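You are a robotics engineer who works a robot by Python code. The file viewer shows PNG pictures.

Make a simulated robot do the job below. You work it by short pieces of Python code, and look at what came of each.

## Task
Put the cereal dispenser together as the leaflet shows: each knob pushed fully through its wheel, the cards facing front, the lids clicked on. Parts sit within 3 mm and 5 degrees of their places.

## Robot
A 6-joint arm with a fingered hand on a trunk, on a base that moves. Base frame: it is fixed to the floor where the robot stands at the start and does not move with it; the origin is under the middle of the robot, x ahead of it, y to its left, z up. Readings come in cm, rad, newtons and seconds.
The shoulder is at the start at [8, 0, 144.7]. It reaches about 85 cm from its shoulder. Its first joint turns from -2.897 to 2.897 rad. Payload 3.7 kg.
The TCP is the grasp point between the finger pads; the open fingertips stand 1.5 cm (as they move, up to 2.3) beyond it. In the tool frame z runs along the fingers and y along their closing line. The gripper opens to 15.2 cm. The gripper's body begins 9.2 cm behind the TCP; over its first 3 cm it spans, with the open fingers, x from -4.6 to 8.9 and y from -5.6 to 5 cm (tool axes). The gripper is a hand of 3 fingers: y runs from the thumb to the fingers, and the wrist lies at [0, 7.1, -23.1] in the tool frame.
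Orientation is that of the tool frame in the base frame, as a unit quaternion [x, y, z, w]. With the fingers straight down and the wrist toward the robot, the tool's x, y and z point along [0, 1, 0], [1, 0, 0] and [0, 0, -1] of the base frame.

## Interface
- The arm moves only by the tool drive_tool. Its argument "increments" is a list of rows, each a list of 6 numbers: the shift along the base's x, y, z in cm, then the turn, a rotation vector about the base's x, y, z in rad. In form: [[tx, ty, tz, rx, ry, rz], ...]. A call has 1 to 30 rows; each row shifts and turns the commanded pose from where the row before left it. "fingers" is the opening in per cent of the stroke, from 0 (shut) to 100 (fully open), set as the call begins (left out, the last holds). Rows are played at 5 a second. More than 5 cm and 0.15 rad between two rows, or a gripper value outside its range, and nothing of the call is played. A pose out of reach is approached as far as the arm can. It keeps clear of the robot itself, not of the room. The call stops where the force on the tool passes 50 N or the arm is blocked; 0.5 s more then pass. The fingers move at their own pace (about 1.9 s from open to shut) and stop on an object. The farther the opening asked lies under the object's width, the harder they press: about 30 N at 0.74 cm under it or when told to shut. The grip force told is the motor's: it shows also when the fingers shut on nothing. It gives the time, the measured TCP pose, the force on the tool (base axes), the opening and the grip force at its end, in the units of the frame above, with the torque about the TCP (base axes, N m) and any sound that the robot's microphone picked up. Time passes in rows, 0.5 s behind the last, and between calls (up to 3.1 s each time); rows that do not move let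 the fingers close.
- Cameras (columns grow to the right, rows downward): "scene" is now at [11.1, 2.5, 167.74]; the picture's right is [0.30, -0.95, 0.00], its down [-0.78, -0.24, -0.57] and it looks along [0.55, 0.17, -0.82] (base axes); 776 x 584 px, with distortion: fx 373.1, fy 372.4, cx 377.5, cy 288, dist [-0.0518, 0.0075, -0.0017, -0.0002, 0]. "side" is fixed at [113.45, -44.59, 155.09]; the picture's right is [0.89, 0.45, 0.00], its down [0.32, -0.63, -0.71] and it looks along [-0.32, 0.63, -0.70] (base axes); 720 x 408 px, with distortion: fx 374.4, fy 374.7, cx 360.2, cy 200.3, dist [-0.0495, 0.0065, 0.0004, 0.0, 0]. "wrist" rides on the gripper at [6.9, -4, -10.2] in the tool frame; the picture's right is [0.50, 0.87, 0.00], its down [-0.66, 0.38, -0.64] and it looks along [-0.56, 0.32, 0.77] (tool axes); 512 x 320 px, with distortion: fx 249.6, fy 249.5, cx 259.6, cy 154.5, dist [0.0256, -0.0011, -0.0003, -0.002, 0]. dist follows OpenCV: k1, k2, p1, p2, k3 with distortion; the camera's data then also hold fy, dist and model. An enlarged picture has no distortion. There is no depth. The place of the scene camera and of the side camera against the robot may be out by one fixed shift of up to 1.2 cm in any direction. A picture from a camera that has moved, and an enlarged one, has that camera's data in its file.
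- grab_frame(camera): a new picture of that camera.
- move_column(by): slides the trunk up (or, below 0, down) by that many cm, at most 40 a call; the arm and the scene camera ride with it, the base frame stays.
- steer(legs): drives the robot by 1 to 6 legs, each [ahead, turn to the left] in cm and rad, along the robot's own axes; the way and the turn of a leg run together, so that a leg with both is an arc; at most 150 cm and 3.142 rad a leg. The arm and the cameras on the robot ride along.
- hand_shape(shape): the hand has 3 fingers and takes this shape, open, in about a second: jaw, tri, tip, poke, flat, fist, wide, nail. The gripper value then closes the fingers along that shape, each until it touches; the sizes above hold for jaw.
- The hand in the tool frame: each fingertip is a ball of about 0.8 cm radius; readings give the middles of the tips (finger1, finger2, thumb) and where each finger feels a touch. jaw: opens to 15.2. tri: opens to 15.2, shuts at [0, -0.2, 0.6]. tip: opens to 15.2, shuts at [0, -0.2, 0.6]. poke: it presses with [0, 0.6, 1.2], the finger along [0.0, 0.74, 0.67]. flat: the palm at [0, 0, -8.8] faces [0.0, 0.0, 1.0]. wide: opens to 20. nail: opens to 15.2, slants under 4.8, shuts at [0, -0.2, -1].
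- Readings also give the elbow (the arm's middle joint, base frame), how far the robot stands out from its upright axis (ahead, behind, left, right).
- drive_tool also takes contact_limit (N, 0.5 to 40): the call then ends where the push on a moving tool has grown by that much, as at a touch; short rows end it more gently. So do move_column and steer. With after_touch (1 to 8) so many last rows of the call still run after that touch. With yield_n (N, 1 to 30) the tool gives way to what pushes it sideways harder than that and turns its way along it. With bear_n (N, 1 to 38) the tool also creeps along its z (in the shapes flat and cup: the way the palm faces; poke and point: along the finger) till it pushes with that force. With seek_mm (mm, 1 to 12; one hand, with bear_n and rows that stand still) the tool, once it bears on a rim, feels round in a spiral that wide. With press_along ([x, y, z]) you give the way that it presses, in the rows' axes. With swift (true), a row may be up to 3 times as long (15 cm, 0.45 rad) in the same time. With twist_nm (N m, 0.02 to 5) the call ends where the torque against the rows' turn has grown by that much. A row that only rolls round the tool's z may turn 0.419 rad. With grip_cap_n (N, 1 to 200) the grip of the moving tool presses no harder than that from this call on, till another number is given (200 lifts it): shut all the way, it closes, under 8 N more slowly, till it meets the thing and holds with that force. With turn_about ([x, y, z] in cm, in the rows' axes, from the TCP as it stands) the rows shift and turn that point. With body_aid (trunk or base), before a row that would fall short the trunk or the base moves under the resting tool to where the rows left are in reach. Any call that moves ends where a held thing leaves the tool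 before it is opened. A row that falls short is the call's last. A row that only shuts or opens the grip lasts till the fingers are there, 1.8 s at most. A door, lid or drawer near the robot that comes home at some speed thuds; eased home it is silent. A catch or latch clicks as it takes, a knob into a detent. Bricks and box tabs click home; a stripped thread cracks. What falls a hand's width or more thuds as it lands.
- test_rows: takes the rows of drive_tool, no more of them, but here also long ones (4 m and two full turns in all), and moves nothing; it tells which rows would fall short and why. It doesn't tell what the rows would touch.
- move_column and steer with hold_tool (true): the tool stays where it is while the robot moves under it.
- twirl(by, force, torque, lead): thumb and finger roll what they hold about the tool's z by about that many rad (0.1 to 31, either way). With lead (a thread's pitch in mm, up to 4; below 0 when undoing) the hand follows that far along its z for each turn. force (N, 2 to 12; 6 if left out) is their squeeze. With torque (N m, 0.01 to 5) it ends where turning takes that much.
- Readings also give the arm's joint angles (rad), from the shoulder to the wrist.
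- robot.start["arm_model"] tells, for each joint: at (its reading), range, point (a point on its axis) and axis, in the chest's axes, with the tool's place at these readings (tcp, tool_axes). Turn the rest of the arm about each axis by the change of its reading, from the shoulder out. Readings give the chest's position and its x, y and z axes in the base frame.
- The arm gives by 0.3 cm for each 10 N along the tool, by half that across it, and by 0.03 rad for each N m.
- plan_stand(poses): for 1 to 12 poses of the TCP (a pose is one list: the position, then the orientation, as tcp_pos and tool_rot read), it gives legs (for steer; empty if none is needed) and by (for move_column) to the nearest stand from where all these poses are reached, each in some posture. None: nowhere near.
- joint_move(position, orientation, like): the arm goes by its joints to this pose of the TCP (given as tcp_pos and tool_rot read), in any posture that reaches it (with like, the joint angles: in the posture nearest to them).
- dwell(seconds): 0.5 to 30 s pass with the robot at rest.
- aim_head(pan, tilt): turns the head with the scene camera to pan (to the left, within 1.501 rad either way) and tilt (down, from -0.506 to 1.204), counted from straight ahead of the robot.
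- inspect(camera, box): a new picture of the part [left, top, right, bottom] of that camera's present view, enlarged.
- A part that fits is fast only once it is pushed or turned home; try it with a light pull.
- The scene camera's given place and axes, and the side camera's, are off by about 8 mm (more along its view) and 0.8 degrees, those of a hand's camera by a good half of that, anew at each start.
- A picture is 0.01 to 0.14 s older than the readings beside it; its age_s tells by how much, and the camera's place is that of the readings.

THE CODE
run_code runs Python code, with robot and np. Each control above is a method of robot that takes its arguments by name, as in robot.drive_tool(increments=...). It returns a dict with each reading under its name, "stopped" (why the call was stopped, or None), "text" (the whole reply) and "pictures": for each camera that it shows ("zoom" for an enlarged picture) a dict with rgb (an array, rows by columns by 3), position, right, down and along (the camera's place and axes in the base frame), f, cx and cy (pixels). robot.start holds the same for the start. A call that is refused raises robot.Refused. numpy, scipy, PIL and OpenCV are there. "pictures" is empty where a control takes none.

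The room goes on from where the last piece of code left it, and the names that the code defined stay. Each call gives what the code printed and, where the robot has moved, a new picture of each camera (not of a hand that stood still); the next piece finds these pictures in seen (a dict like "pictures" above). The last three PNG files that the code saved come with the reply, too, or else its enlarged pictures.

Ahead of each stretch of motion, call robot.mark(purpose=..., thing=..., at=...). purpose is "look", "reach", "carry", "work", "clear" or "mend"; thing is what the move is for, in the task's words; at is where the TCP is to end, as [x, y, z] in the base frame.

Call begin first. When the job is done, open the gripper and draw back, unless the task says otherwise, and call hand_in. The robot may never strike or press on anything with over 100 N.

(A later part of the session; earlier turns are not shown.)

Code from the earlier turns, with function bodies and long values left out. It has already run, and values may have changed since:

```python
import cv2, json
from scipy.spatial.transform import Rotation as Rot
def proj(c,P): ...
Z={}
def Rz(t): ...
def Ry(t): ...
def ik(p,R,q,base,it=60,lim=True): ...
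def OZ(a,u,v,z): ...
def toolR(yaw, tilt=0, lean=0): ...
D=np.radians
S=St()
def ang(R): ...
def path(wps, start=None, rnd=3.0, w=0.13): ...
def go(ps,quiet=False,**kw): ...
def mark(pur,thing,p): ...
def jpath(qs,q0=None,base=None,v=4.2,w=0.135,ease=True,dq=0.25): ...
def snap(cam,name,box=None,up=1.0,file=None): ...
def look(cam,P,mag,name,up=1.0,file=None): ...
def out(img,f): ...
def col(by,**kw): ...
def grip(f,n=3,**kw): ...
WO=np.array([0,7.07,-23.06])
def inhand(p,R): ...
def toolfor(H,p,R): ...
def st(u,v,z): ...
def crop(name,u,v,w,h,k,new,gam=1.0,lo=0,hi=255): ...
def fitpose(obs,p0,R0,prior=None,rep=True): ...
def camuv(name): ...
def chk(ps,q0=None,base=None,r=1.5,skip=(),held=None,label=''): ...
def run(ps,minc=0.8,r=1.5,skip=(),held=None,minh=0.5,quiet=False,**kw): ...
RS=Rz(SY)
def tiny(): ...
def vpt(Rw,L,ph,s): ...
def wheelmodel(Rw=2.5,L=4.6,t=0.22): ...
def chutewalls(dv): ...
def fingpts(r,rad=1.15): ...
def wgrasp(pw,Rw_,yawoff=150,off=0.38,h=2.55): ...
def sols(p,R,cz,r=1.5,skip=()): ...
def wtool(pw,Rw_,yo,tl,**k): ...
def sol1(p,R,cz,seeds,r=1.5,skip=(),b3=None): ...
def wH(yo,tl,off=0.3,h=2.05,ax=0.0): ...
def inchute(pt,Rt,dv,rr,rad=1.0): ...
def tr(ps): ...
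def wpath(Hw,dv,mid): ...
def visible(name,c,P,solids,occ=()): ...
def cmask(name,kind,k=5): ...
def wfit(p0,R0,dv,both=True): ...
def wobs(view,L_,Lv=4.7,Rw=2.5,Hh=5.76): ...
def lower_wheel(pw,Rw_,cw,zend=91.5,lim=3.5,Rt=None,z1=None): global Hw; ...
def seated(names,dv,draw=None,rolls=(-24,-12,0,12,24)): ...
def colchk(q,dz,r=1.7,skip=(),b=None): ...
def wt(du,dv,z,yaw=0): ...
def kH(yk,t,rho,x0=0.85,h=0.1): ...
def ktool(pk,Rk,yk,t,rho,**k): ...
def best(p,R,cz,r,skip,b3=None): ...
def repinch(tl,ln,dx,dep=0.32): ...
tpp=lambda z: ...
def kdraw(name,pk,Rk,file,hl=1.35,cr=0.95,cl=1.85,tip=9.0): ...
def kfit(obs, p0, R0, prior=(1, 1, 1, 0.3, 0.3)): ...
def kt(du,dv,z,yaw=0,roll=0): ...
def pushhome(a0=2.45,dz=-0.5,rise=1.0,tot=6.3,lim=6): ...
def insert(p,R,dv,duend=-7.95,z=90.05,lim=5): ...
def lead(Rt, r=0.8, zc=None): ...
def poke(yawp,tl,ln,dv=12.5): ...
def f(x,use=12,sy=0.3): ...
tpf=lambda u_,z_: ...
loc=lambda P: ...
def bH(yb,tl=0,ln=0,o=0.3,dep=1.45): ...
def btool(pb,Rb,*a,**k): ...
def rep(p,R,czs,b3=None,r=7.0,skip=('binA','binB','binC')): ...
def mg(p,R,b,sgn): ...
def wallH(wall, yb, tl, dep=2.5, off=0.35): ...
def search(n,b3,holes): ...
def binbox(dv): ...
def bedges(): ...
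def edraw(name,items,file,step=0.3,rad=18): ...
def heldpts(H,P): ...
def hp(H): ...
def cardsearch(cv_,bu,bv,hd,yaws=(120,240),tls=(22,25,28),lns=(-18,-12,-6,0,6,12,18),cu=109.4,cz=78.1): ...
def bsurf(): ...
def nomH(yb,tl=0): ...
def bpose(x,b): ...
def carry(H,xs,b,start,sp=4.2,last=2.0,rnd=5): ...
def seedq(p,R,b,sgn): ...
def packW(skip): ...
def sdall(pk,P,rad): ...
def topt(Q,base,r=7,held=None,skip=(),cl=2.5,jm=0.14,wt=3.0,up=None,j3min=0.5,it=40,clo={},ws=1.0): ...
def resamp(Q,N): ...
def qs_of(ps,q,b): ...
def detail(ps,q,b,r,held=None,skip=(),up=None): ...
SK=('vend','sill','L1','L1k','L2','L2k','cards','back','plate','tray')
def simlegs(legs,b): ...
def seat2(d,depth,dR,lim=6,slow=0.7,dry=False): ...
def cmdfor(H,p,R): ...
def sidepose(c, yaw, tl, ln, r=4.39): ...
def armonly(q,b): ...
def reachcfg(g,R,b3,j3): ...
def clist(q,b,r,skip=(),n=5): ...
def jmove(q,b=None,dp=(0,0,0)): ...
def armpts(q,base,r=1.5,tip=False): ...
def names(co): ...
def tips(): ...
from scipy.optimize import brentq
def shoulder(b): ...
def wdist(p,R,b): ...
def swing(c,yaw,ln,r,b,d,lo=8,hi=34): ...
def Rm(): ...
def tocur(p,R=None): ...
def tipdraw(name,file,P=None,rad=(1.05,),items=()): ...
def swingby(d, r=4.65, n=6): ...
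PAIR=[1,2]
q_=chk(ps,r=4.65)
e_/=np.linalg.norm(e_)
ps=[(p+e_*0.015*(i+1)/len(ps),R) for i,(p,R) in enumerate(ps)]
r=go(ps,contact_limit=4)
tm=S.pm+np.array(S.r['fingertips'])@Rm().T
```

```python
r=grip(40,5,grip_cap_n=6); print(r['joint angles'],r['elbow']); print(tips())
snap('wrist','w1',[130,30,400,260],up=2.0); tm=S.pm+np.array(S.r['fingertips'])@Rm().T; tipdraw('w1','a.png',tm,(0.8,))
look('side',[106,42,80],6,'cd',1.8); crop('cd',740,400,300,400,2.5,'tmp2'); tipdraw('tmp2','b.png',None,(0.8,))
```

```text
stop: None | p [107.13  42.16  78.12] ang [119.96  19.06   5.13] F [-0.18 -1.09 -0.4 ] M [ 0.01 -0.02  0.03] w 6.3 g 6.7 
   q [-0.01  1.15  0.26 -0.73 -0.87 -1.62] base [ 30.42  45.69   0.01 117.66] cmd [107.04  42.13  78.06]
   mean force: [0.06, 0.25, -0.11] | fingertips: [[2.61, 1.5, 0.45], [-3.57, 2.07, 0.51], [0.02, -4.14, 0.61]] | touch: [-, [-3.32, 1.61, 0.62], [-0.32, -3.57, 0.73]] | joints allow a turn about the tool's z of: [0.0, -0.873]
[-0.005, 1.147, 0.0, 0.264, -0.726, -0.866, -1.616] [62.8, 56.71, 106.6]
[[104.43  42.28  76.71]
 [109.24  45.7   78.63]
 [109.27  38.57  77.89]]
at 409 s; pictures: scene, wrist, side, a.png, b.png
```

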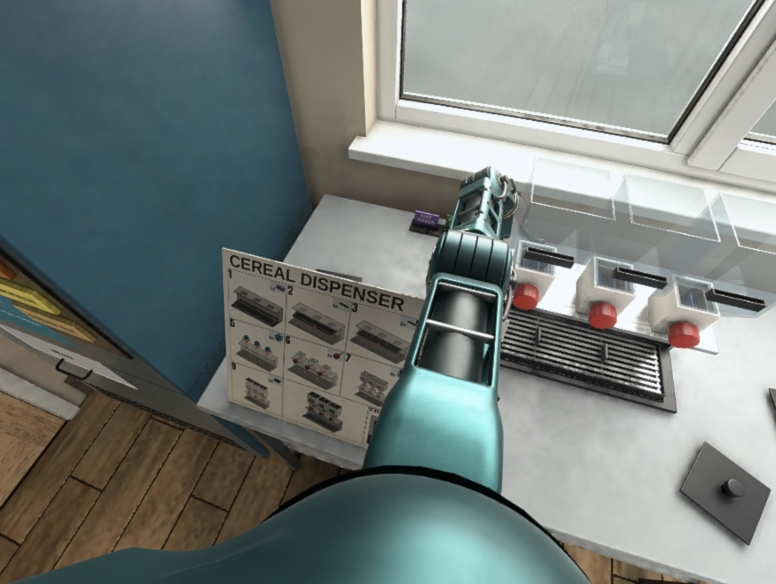

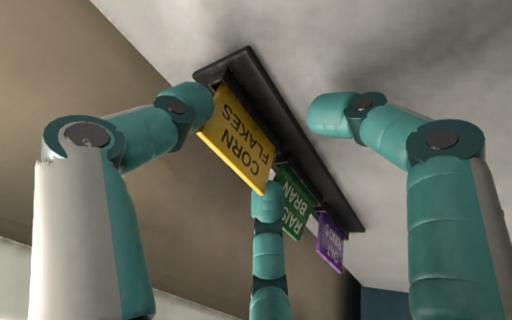

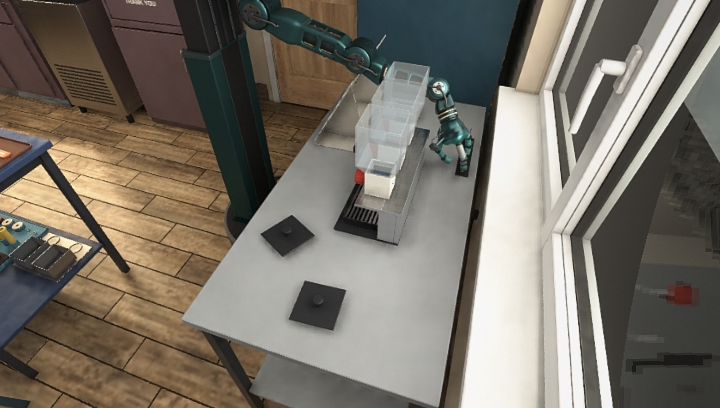

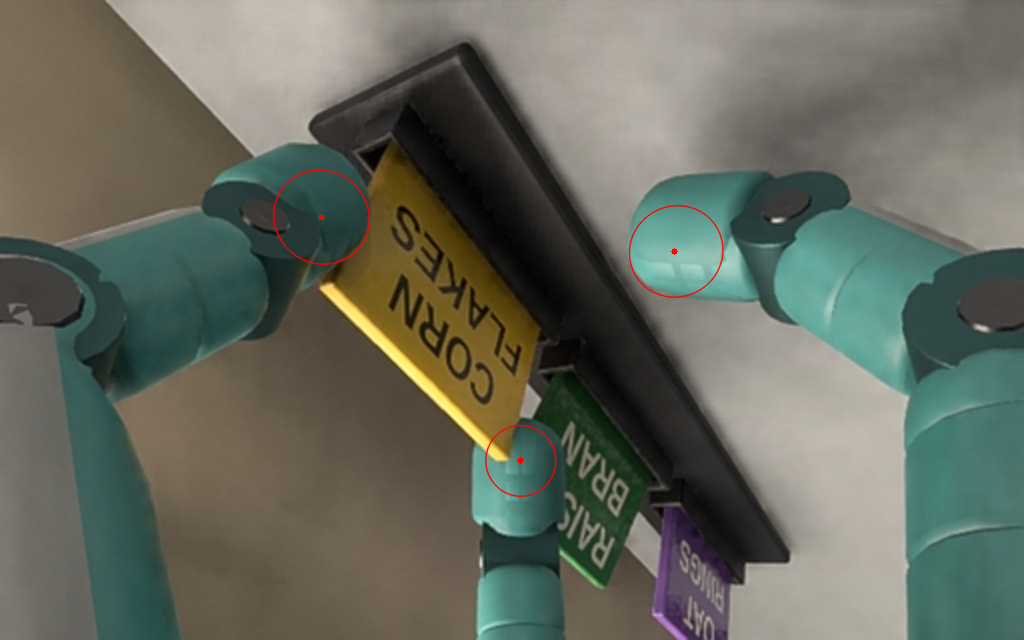

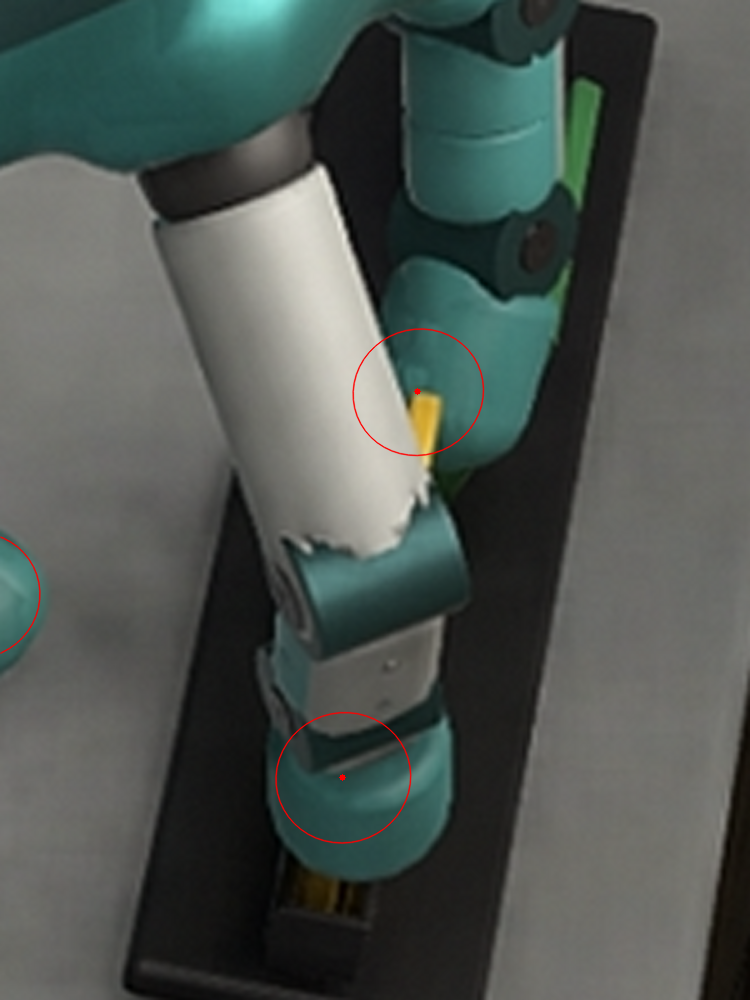

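```python
mark('carry','yellow card',st(-8.1,12.5,103.6))
r=col(4,contact_limit=5); print(r['joint angles'],r['elbow']); print(tips())
snap('wrist','w1',[150,50,330,230],up=2.2,file='a.png')
look('side',[106,42,82],6,'cd',1.8); crop('cd',740,400,300,400,2.5,'tmp2'); out(Z['tmp2']['rgb'],'b.png')
```

```text
stop: None | p [107.08  42.01  82.01] ang [119.91  19.02   5.13] F [ 0.08 -0.11  0.2 ] M [-0.   -0.02  0.  ] w 6.3 g 6.3 
   q [-0.    1.13  0.3  -0.71 -0.88 -1.63] base [ 30.42  45.69   0.01 121.53] cmd [107.04  42.13  82.06]
   fingertips: [[2.61, 1.5, 0.45], [-3.57, 2.07, 0.51], [0.02, -4.14, 0.61]] | touch: [-, [-3.34, 1.66, 0.62], [-0.27, -3.55, 0.66]]
[-0.003, 1.133, 0.0, 0.297, -0.714, -0.881, -1.634] [62.67, 56.75, 110.43]
[[104.38  42.13  80.6 ]
 [109.2   45.55  82.51]
 [109.21  38.41  81.77]]
at 412 s; pictures: scene, wrist, side, a.png, b.png
```

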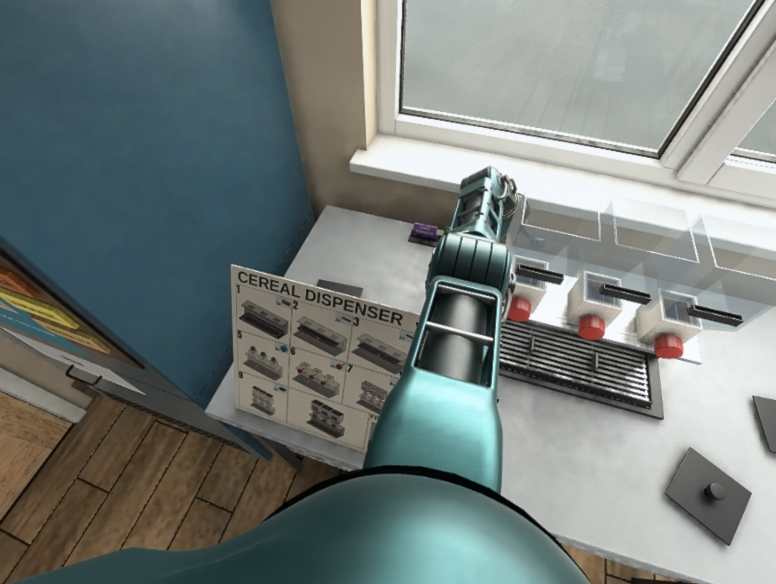

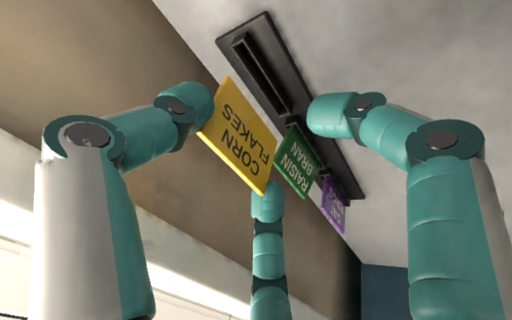

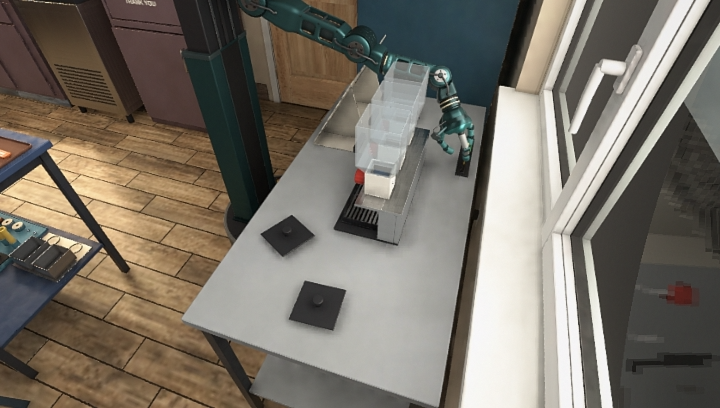

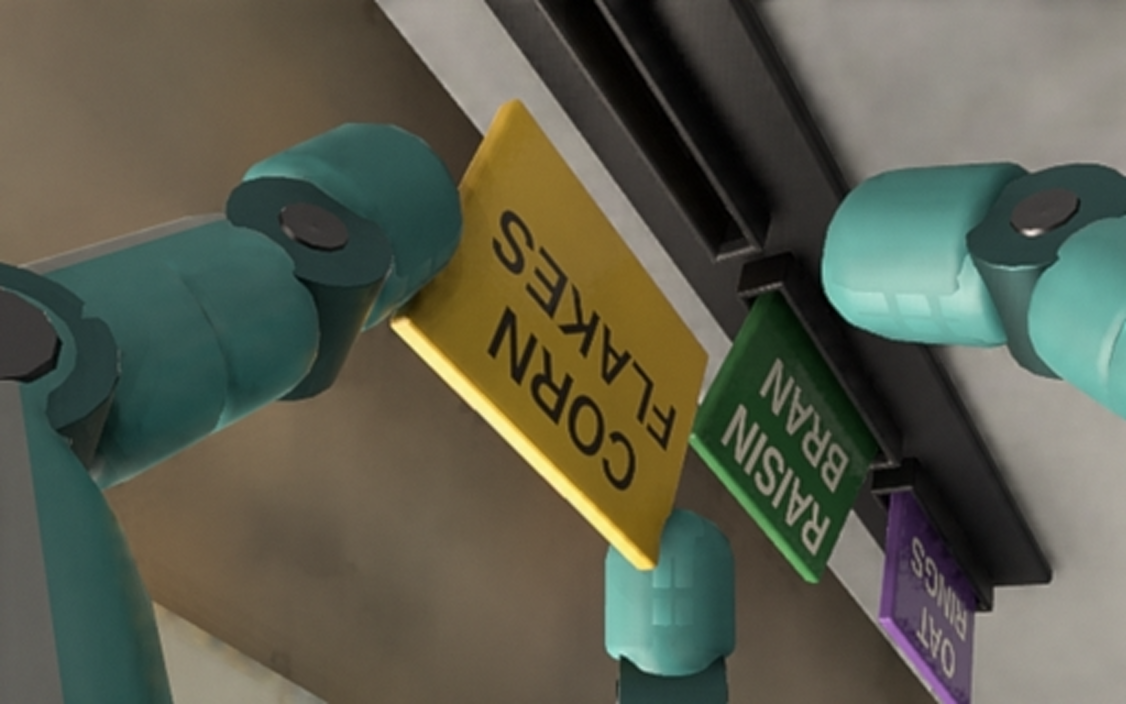

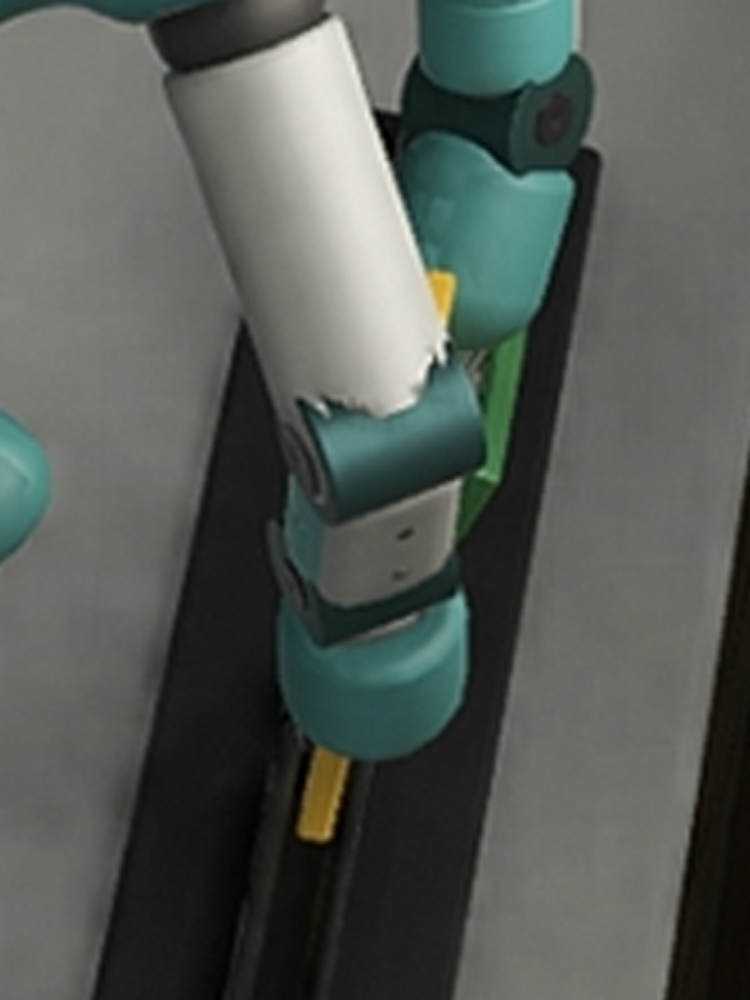

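```python
def cobs(o,w_,hc,t_=0.15): return [(n,u_,v_,(m[0]*t_,m[1]*w_,m[2]*hc)) for n,u_,v_,m in o]
o=[('w1',403,314,(-1,-1,0)),('w1',657,563,(-1,1,0)),('w1',519,101,(-1,-1,-1)),('w1',709,355,(-1,1,-1)),('w1',390,321,(1,-1,0)),('w1',643,571,(1,1,0)),('w1',503,102,(1,-1,-1)),
('tmp2',455,273,(1,1,0)),('tmp2',297,837,(-1,-1,-1)),('tmp2',328,841,(1,-1,-1))]
for w_,hc in((3,4.4),(3,4.5),(3,4.6),(2.95,4.4),(2.95,4.5)):
    p_,R_=fitpose(cobs(o,w_,hc),[109.3,42.1,82.9],np.eye(3)); p2,R2=fitpose(cobs(o[:7],w_,hc),[109.3,42.1,82.9],np.eye(3)); print('  ',w_,hc,tocur(p_),tocur(p2))
print(tips())
```

```text
fit [109.31  42.14  82.73] rpy [ 1.11 -0.58  0.06] res [ 3.8  6.   2.9  7.1  1.   2.7  8.2 17.6 17.4 19.3]
fit [109.26  42.1   82.72] rpy [ 0.35 -0.1  -0.2 ] res [3.3 1.9 4.  2.3 1.1 5.1 1.9]
   3 4.4 [109.33  42.14  82.72] [109.28  42.1   82.71]
fit [109.3   42.14  82.74] rpy [ 1.18 -1.05  0.06] res [ 4.1  6.8  0.9  4.2  1.4  2.4  5.6 16.7 23.1 24.3]
fit [109.3   42.13  82.69] rpy [ 0.88 -0.82  0.26] res [3.  3.  3.4 1.6 1.2 3.8 2.7]
   3 4.5 [109.32  42.14  82.73] [109.32  42.13  82.68]
fit [109.28  42.13  82.77] rpy [ 1.34 -1.58  0.07] res [ 4.4  8.3  2.5  2.   1.9  3.   3.4 15.6 28.5 29.1]
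fit [109.35  42.17  82.67] rpy [ 1.4  -1.51  0.72] res [2.6 4.1 2.6 1.2 1.2 2.5 3.6]
   3 4.6 [109.3   42.13  82.76] [109.37  42.17  82.65]
fit [109.24  42.06  82.78] rpy [ 1.53 -1.03  0.61] res [ 3.6  5.5  4.3  6.2  1.1  2.8  9.9 22.3 14.9 16.7]
fit [109.15  41.99  82.82] rpy [ 0.74 -0.64  0.13] res [3.3 2.7 3.5 1.8 1.2 4.2 2.5]
   2.95 4.4 [109.26  42.07  82.77] [109.16  41.99  82.8 ]
fit [109.22  42.05  82.8 ] rpy [ 1.57 -1.5   0.6 ] res [ 3.6  6.2  1.4  3.   1.4  2.5  6.9 22.4 20.8 21.9]
fit [109.19  42.03  82.79] rpy [ 1.28 -1.36  0.6 ] res [2.9 3.8 2.7 1.3 1.2 2.9 3.5]
   2.95 4.5 [109.24  42.06  82.79] [109.21  42.03  82.78]
[[104.38  42.13  80.6 ]
 [109.2   45.55  82.51]
 [109.21  38.41  81.77]]
at 412 s; pictures: none, as the robot has not moved
```

```python
p_,R_=fitpose(cobs(o[:7],3,4.4),[109.3,42.1,82.9],np.eye(3)); H=inhand(*tocur(p_,R_)); print(H)
Z['gw1']=Z['w1']; Z['gd1']=Z['cd']
CP=np.array([(x_,y_,z_) for x_ in(-.15,.15) for y_ in(-3,0,3) for z_ in(0,-2.2,-4.4)])
def cardpose(bu,bv,bz,lean,yaw=-0.18):
    R=Rz(D(yaw))@Ry(-D(lean)); return np.array([bu,bv,bz])+R@[0,0,4.4],R
print(cardpose(82.4,35.22,100.35,6))
HP=heldpts(H,CP)
cz=141; b=S.base[:3]+(cz,); dz=cz-S.base[3]
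hv=toolfor(H,*cardpose(81.9,35.22,102.5,6)); qe,ok=seedq(*hv,b,-1); print(hv[0],ang(hv[1]),qe,ok,clist(qe,b,[3,4.1,4.1]))
s0=(S.cp+[0,0,dz],S.cR); q0,ok=ik(*s0,S.q,b); print(q0)
ps=path([(np.array([104,44,114.]),toolR(D(120),D(22),D(5)),3),(np.array([92,42,117.]),toolR(D(120),D(24),D(5)),3),(np.array([78,37,114.]),hv[1],3),hv+(3,)],start=s0,rnd=5)
Q=resamp(qs_of(ps,np.r_[q0[:2],0.35,q0[3:]],b),26); Q[0]=q0; Q[-1]=qe
Qy=topt(Q,b,4.15,HP,SK[2:]+('table','rack','pky','pkg','pkp'),cl=2.6,smax=2.8,ws=1.5,it=40,j3min=0.3)
ps=jpath(Qy[1:],q0,b,v=3.2); detail(ps,q0,b,4.15,HP)
```

```text
fit [109.26  42.1   82.72] rpy [ 0.35 -0.1  -0.2 ] res [3.3 1.9 4.  2.3 1.1 5.1 1.9]
(array([-2.07, -1.01,  0.06]), array([[-0.82, -0.48, -0.32],
       [-0.47,  0.88, -0.09],
       [ 0.32,  0.08, -0.94]]))
(array([ 81.94,  35.22, 104.73]), array([[ 0.99,  0.  , -0.1 ],
       [-0.  ,  1.  ,  0.  ],
       [ 0.1 ,  0.  ,  0.99]]))
[ 79.33  35.12 105.95] [120.49  24.85   5.  ] [ 0.23  0.17  2.28 -0.36 -1.58 -2.32] True [('BL', 0.5), ('BM', 1.9), ('HL', 3.5), ('HM', 6.0), ('leaf', 6.6)]
[-0.01  1.11  0.35 -0.7  -0.9  -1.66]
[106.5  42.4 102.6] yaw 118 tilt 18 m 0.43 j3 0.47 held 13.1 sill (3.97, 'BL') 
[105.1  42.9 104.8] yaw 116 tilt 16 m 0.67 j3 0.71 held 13.3 BL (4.29, 'BL') 
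[103.3  43.3 107.2] yaw 116 tilt 16 m 0.65 j3 0.94 held 11.4 BL (3.14, 'BL') 
[101.2  43.6 109.4] yaw 116 tilt 16 m 0.52 j3 1.16 held 9.3 BL (2.84, 'BL') 
[ 98.8  43.5 111.4] yaw 116 tilt 17 m 0.42 j3 1.37 held 7.1 BL (2.67, 'BL') 
[ 96.3  43.1 113.1] yaw 117 tilt 19 m 0.33 j3 1.57 held 4.7 BL (2.67, 'BL') 
[ 93.7  42.3 114.5] yaw 118 tilt 20 m 0.27 j3 1.75 held 2.8 BL (3.01, 'BL') 
[ 91.   41.3 115.6] yaw 119 tilt 22 m 0.22 j3 1.91 held 2.9 BL (3.48, 'BL') 
[ 88.2  40.1 116.3] yaw 120 tilt 23 m 0.19 j3 2.06 held 3.7 BL (4.02, 'BL') 
[ 85.5  38.9 116.7] yaw 121 tilt 25 m 0.16 j3 2.20 held 4.2 BL (4.5, 'BL') 
[ 82.7  37.5 116.7] yaw 122 tilt 25 m 0.14 j3 2.32 held 3.9 BL (5.59, 'BL') 
[ 80.1  36.2 115.9] yaw 122 tilt 25 m 0.14 j3 2.41 held 3.1 BL (6.17, 'BL') 
[ 78.4  35.4 113.5] yaw 121 tilt 24 m 0.14 j3 2.43 held 2.2 BL (4.3, 'BL') 
[ 78.4  35.2 110.5] yaw 120 tilt 24 m 0.18 j3 2.38 held 1.9 BL (1.81, 'BL') 
[ 79.   35.1 107.4] yaw 118 tilt 25 m 0.25 j3 2.31 held 1.3 BL (0.78, 'BL') 
[ 79.3  35.1 106. ] yaw 118 tilt 25 m 0.29 j3 2.28 held 0.9 HL (0.46, 'BL')
at 412 s; pictures: none, as the robot has not moved
```

```python
cz=147; b=S.base[:3]+(cz,); dz=cz-S.base[3]; print(colchk(S.q,dz,4.15))
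r=col(dz); b=S.base
hv=toolfor(H,*cardpose(81.7,35.22,102.5,6)); qe,ok=seedq(*hv,b,-1)
q0,ok=ik(S.cp,S.cR,S.q,b); print(q0)
ps=path([(np.array([102,43,114.]),toolR(D(120),D(22),D(5)),3),(np.array([91,41,116.]),toolR(D(120),D(24),D(5)),3),(np.array([78,37,114.]),hv[1],3),hv+(3,)],rnd=5)
Q=resamp(qs_of(ps,np.r_[q0[:2],0.35,q0[3:]],b),24); Q[0]=q0; Q[-1]=qe
Qy=topt(Q,b,4.15,HP,SK[2:]+('table','rack','pky','pkg','pkp'),cl=2.8,smax=2.8,ws=1.5,it=40,j3min=0.3)
ps=jpath(Qy[1:],q0,b,v=3.0); detail(ps,q0,b,4.15,HP); print(tr(ps))
```

```text
(1.87, 'BL', np.float64(0.0))
stop: None | p [107.03  42.15 107.33] ang [119.97  19.05   5.14] F [-0.82  0.54 -0.2 ] M [-0.05 -0.03 -0.01] w 6.32 g 6.3 
   q [-0.01  1.13  0.28 -0.72 -0.87 -1.62] base [ 30.42  45.69   0.01 147.22] cmd [107.04  42.13 107.53]
   fingertips: [[2.61, 1.5, 0.45], [-3.57, 2.07, 0.51], [0.02, -4.14, 0.61]] | touch: [-, [-3.26, 1.6, 0.51], [-0.29, -3.61, 0.57]]
[-0.01  1.13  0.29 -0.72 -0.88 -1.63]
[106.6  42.2 108. ] yaw 118 tilt 18 m 0.38 j3 0.41 held 15.0 BL (5.34, 'BL') 
[105.2  42.4 109.3] yaw 117 tilt 17 m 0.62 j3 0.66 held 13.5 BL (4.71, 'BL') 
[103.4  42.6 110.6] yaw 116 tilt 17 m 0.74 j3 0.90 held 11.6 BL (4.07, 'BL') 
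[101.   42.8 112.1] yaw 116 tilt 17 m 0.62 j3 1.14 held 9.3 BL (3.13, 'BL') 
[ 98.4  42.7 113.4] yaw 116 tilt 18 m 0.52 j3 1.37 held 6.8 BL (2.69, 'BL') 
[ 95.7  42.4 114.4] yaw 117 tilt 20 m 0.45 j3 1.57 held 4.4 BL (3.05, 'BL') 
[ 92.9  41.9 115.2] yaw 117 tilt 21 m 0.39 j3 1.74 held 2.8 BL (3.4, 'BL') 
[ 90.1  41.4 115.7] yaw 118 tilt 23 m 0.35 j3 1.90 held 2.9 BL (3.63, 'BL') 
[ 87.2  40.7 116. ] yaw 118 tilt 24 m 0.31 j3 2.04 held 3.3 BL (3.76, 'BL') 
[ 84.4  40.  116.1] yaw 119 tilt 25 m 0.29 j3 2.17 held 3.5 BL (4.3, 'BL') 
[ 81.6  39.1 115.9] yaw 119 tilt 25 m 0.28 j3 2.28 held 3.3 BL (5.77, 'BL') 
[ 79.   38.1 115. ] yaw 118 tilt 26 m 0.20 j3 2.36 held 2.8 BL (5.34, 'BL') 
[ 77.6  37.  112.8] yaw 118 tilt 25 m 0.20 j3 2.36 held 2.7 BL (4.04, 'BL') 
[ 77.9  36.2 110. ] yaw 118 tilt 25 m 0.28 j3 2.29 held 2.4 BL (2.08, 'BL') 
[ 78.7  35.5 107.3] yaw 118 tilt 25 m 0.37 j3 2.20 held 1.6 BL (1.09, 'BL') 
[ 79.1  35.1 106. ] yaw 118 tilt 25 m 0.42 j3 2.15 held 0.9 HL (0.66, 'BL') 
every row is in reach
at 415 s; pictures: scene, wrist, side
```

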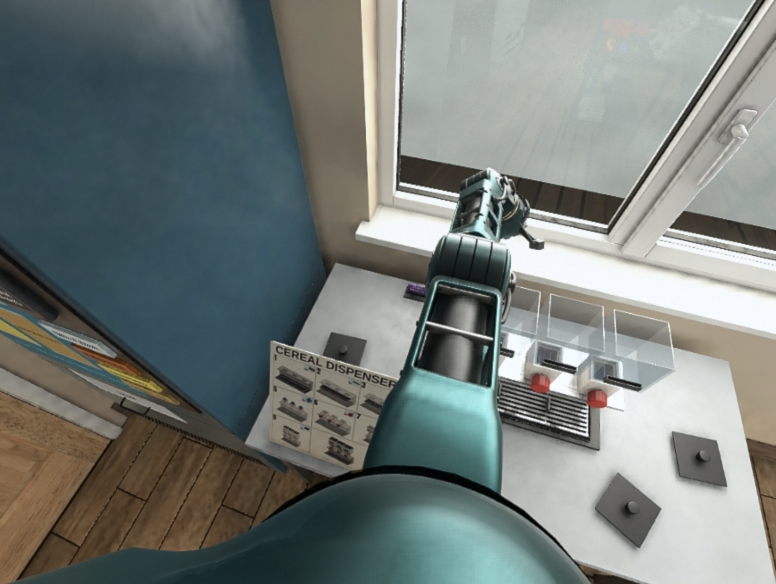

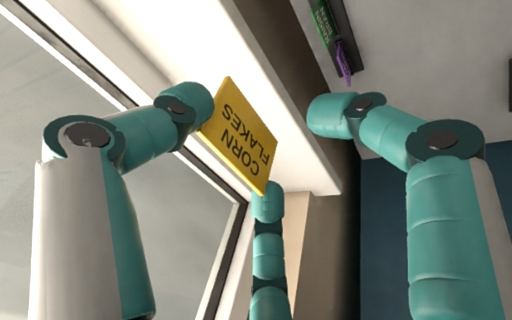

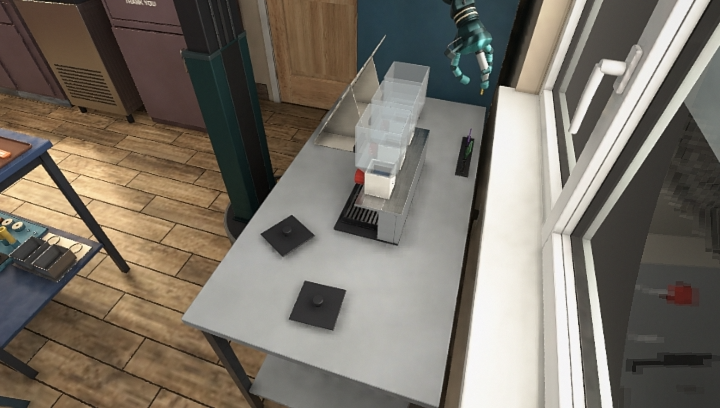

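```python
ps=jpath(Qy[1:],q0,b,v=2.6,dq=0.2)
run(ps,r=4.15,held=HP,minc=0.5,minh=0.5)
print(tips())
snap('wrist','w1',[150,30,350,230],up=2.4,file='a.png')
look('side',st(-6,12.5,103),6,'cd',2.0,'b.png'); look('scene',st(-6,12.5,103),6,'cs',1.4,'c.png');
```

```text
rows 19 bad [] margin 0.19 jump 0.19 clear (0.66, 'BL', 18) ('held', (0.92, 'HL', 18)) q [ 0.23  0.05  2.15 -0.37 -1.35 -2.23]
stop: None | p [ 79.18  35.15 105.98] ang [120.34  24.9    4.92] F [-0.61 -0.    0.4 ] M [0.   0.01 0.02] w 6.32 g 5.8 
   q [ 0.23  0.05  2.15 -0.38 -1.35 -2.23] base [ 30.42  45.69   0.01 147.22] cmd [ 79.13  35.12 105.95]
   fingertips: [[2.61, 1.5, 0.45], [-3.57, 2.07, 0.51], [0.02, -4.14, 0.61]] | touch: [-, [-3.33, 1.57, 0.46], [-0.28, -3.59, 0.66]] | joints allow a turn about the tool's z of: [0.873, -0.524]
[[ 76.64  35.27 104.31]
 [ 81.24  38.69 106.68]
 [ 81.32  31.55 105.99]]
at 420 s; pictures: scene, wrist, side, a.png, b.png, c.png
```

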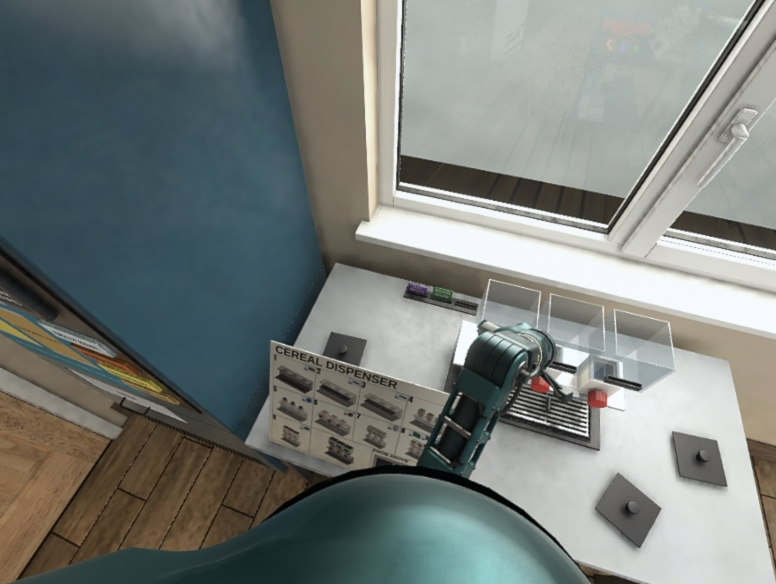

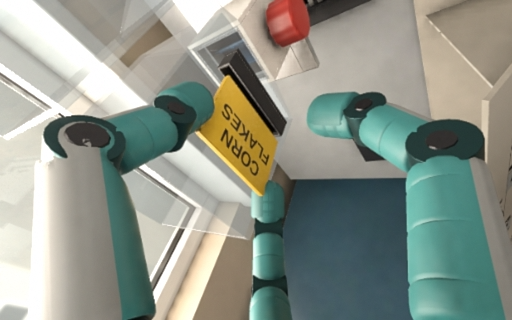

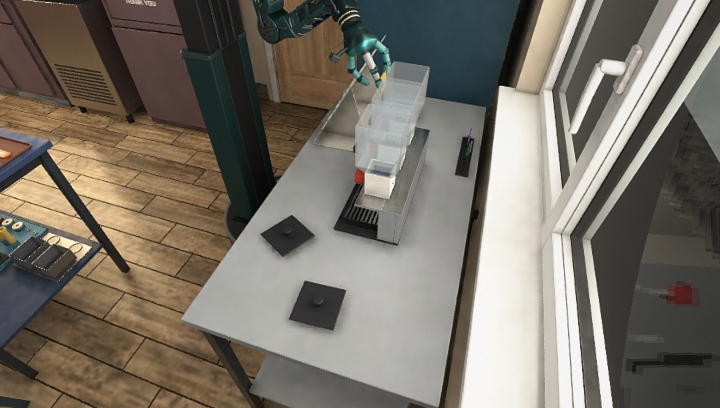

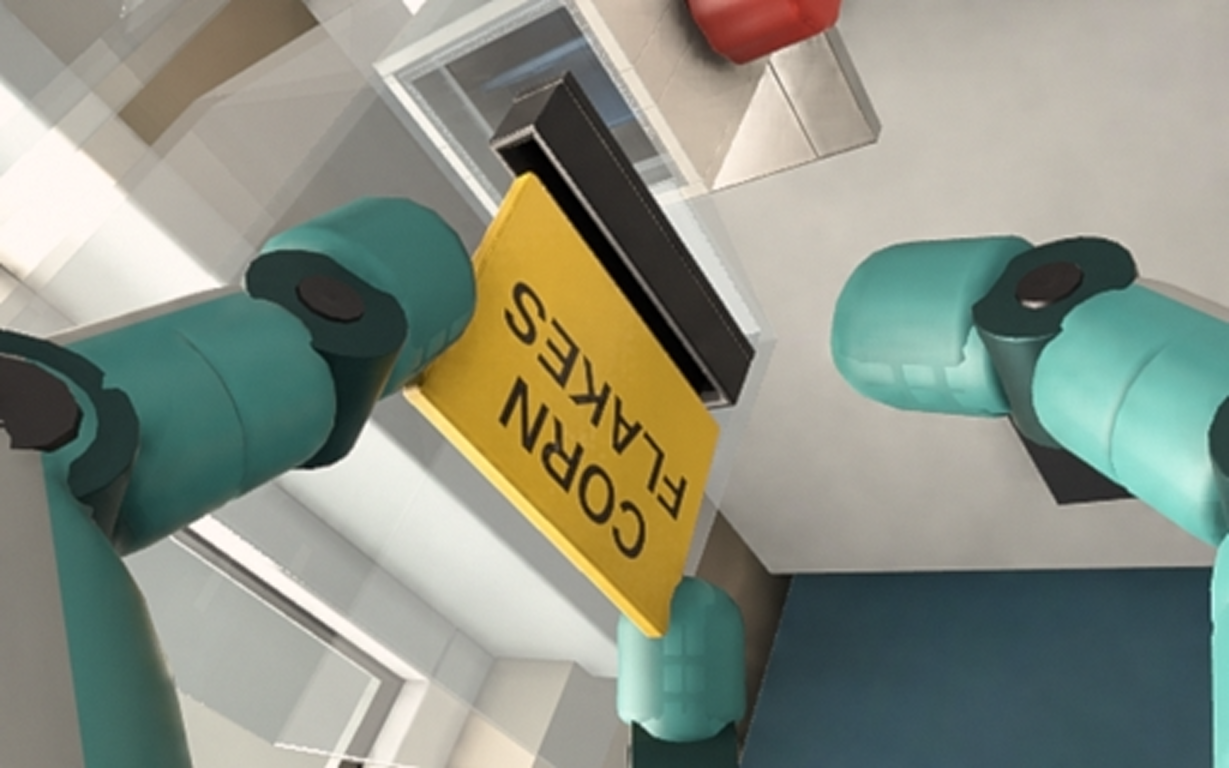

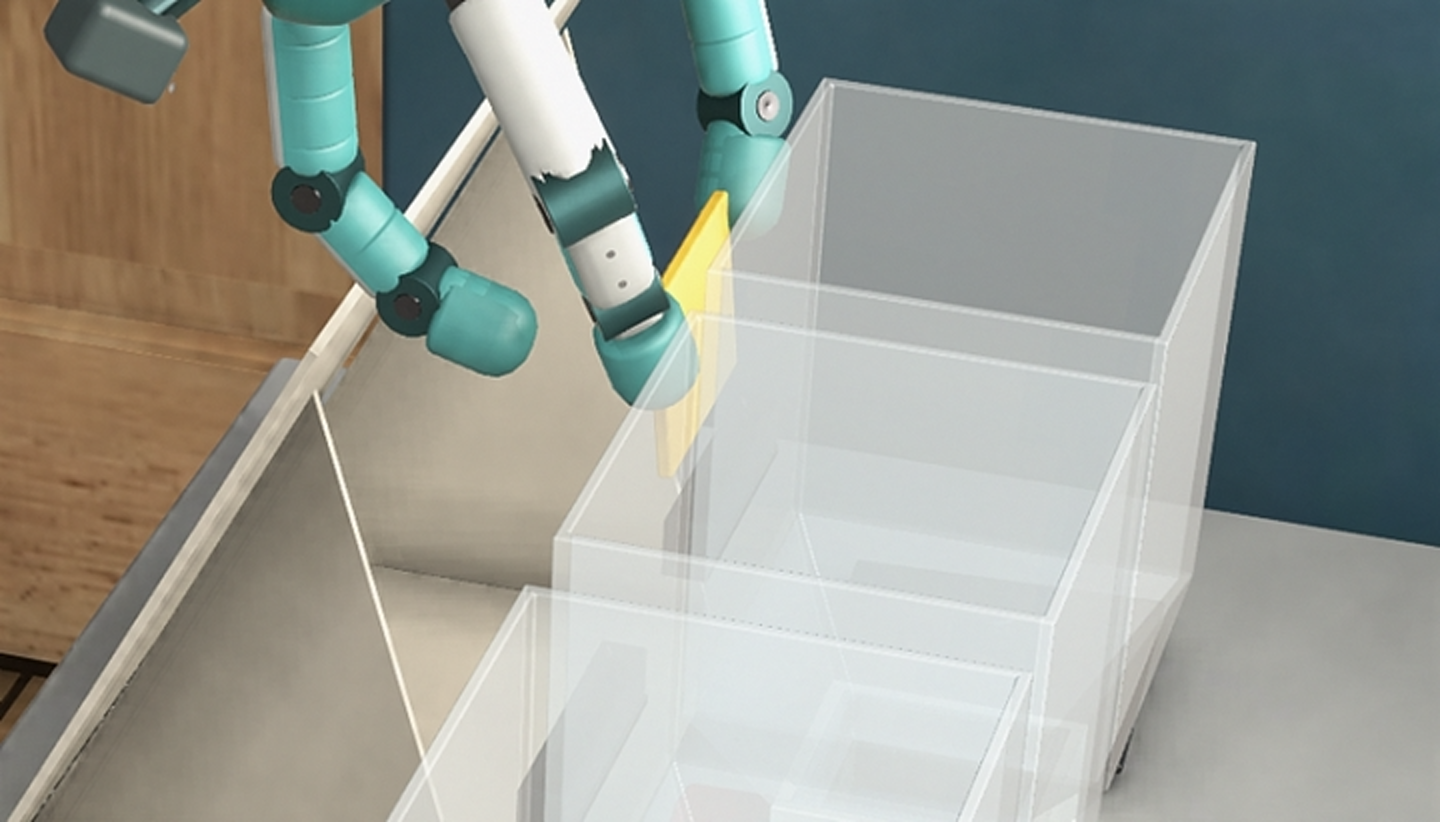

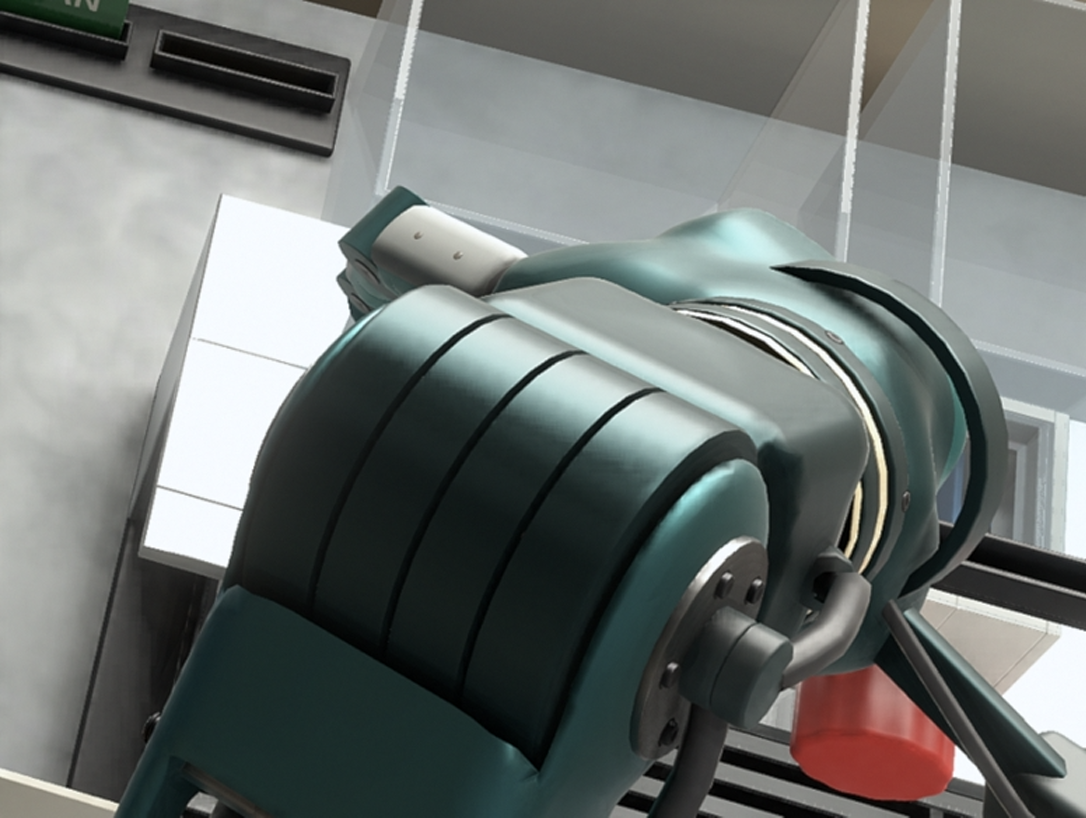

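```python
def wprior(p,R):  # pose in the frame of the raw reading, in which the wrist picture is placed
    dR=Rm()@S.R.T; return S.pm+dR@(p-S.p),dR@R
o=[('w1',419,387,(-1,-1,0)),('w1',664,633,(-1,1,0)),('w1',532,174,(-1,-1,-1)),('w1',720,427,(-1,1,-1)),('w1',404,394,(1,-1,0)),('w1',649,639,(1,1,0)),('w1',516,177,(1,-1,-1))]
p0_,R0_=wprior(*hp(H)); print(p0_,Rot.from_matrix(R0_).as_euler('xyz',degrees=True))
pc,Rc=fitpose(cobs(o,3,4.4),p0_,R0_,prior=[.1,.1,.1,.02,.02,.02]); print('bottom',pc+Rc@[0,0,-4.4])
c=camuv('cd'); off=np.mean([np.array(uv_)-proj(c,(pc+Rc@np.array(m))[None])[0] for uv_,m in(((657,475),(-.15,-3,-4.4)),((671,478),(.15,-3,-4.4)),((716,190),(-.15,3,0)),((727,192),(.15,3,0)))],0); print('side offset px',off)
oh=[('w1',535,124,(-6.45,-3.35,-7.5)),('w1',490,143,(-5.25,-3.35,-7.5)),('w1',731,405,(-6.45,3.35,-7.5)),('w1',569,71,(-6.45,-3.35,-8.95)),('w1',755,353,(-6.45,3.35,-8.95))]
os_=[('cd',u_-off[0],v_-off[1],m) for u_,v_,m in((665,516,(-6.45,-3.35,-7.5)),(663,574,(-6.45,-3.35,-8.95)),(826,78,(-5.25,5.25,0)),(708,270,(-5.25,-5.25,0)),(1165,340,(5.25,-5.25,0)),(1256,143,(5.25,5.25,0)))]
for oo in(oh,oh+os_[:2],oh+os_):
    pb,Rb=fitpose(oo,st(0,12.5,109.1),RS,prior=[1,1,1,.003,.003,.02]); print('   slot top',pb+Rb@[-5.85,0,-7.5])
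print([np.round(OZ('w1',u_,v_,101.6),2) for u_,v_ in((535,124),(490,143),(731,405))])
crop('w1',620,240,330,400,2.4,'x1',gam=0.55); out(Z['x1']['rgb'],'a.png')
```

```text
[ 81.3   35.25 106.91] [ 0.02 -5.99 -0.34]
fit [ 81.3   35.23 106.97] rpy [ 0.05 -5.56 -0.84] res [1.4 1.  1.6 0.9 1.5 4.1 1.8]
bottom [ 81.73  35.23 102.59]
side offset px [-2.22 -3.64]
fit [ 88.33  35.24 109.04] rpy [ 0.09  0.03 -0.95] res [1.  8.  2.2 1.4 2.5]
   slot top [ 82.47  35.35 101.54]
fit [ 88.34  35.27 109.03] rpy [ 0.08  0.02 -0.86] res [1.  8.4 2.2 0.7 2.5 4.7 1.7]
   slot top [ 82.49  35.36 101.53]
fit [ 88.33  35.3  109.05] rpy [-0.04 -0.06 -0.77] res [1.8 9.2 2.5 0.7 2.3 4.1 1.3 0.5 0.4 3.8 1.5]
   slot top [ 82.49  35.37 101.54]
[array([ 81.78,  31.98, 101.6 ]), array([ 82.79,  31.98, 101.6 ]), array([ 81.93,  38.65, 101.6 ])]
at 420 s; pictures: a.png
```

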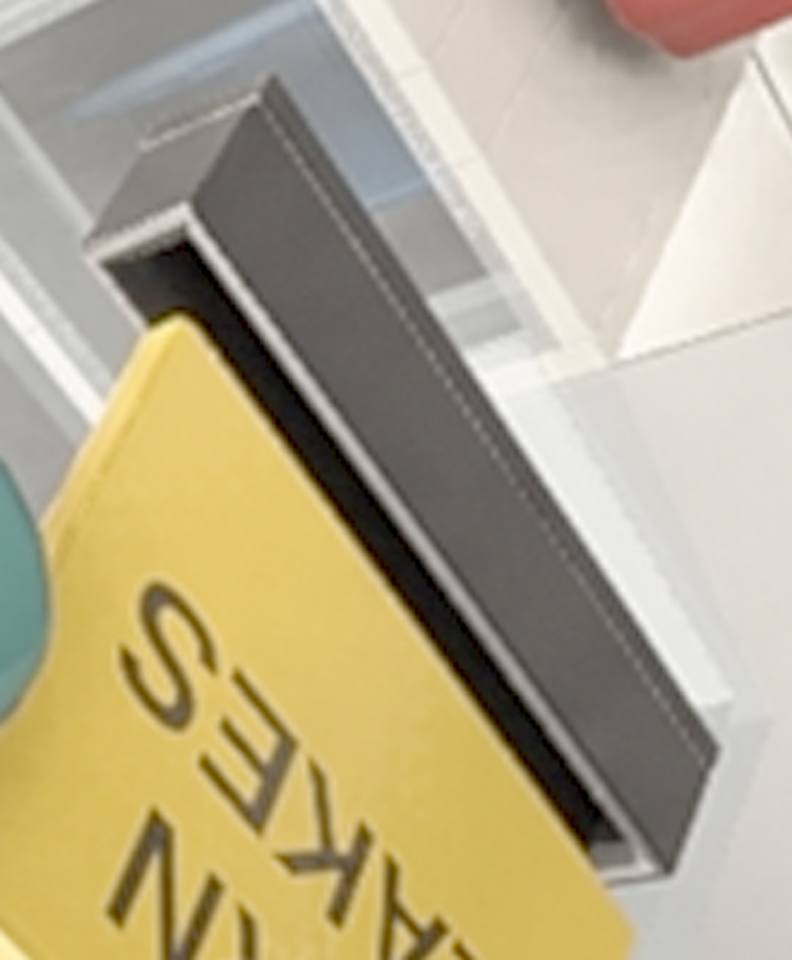

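```python
H=inhand(*tocur(pc,Rc))
def tocur_pt(P): return tocur(np.array(P,float))
sl=tocur_pt([82.39,35.36,101.55]); yw=-0.85+np.degrees(Rot.from_matrix(S.R@Rm().T).as_rotvec()[2]); print(sl,yw)
def cardcmd(du,dz,lean): return cmdfor(H,*cardpose(sl[0]+du,sl[1],sl[2]+dz,lean,yw))
ps=path([cardcmd(0,0.55,4.5)+(0.35,),cardcmd(0,-0.3,4.2)+(0.25,),cardcmd(-0.02,-1.15,4)+(0.2,)],rnd=0.15)
chk(ps,r=4.15); print(tr(ps))
r=go(ps,contact_limit=3); print(tips())
p_,R_=hp(H); print('bottom',p_+R_@[0,0,-4.4],Rot.from_matrix(R_).as_euler('xyz',degrees=True))
snap('wrist','w1',[150,30,350,230],up=2.4,file='a.png')
look('side',st(-6,12.5,103),6,'cd',2.0); crop('cd',720,420,420,420,2.2,'x1'); out(Z['x1']['rgb'],'b.png')
```

```text
[ 82.39  35.35 101.55] -0.8406856174733032
 rows 12 bad [] margin 0.43 jump 0.01 clear (-0.08, 'BL', 5)  q [ 0.21  0.06  2.06 -0.39 -1.3  -2.2 ]
every row is in reach
stop: None | p [ 79.85  35.34 103.84] ang [120.22  23.46   5.  ] F [-0.62 -0.71  1.5 ] M [-0.01  0.02  0.02] w 6.32 g 6.0 
   q [ 0.21  0.06  2.06 -0.39 -1.3  -2.2 ] base [ 30.42  45.69   0.01 147.22] cmd [ 79.87  35.26 103.84]
   fingertips: [[2.61, 1.5, 0.45], [-3.57, 2.07, 0.51], [0.02, -4.14, 0.61]] | touch: [-, [-3.32, 1.57, 0.52], [-0.3, -3.68, 0.66]] | joints allow a turn about the tool's z of: [1.047, -0.524]
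[[ 77.27  35.46 102.23]
 [ 81.93  38.88 104.49]
 [ 81.99  31.74 103.79]]
bottom [ 82.31  35.41 100.37] [ 0.13 -4.16 -0.82]
at 422 s; pictures: scene, wrist, side, a.png, b.png
```

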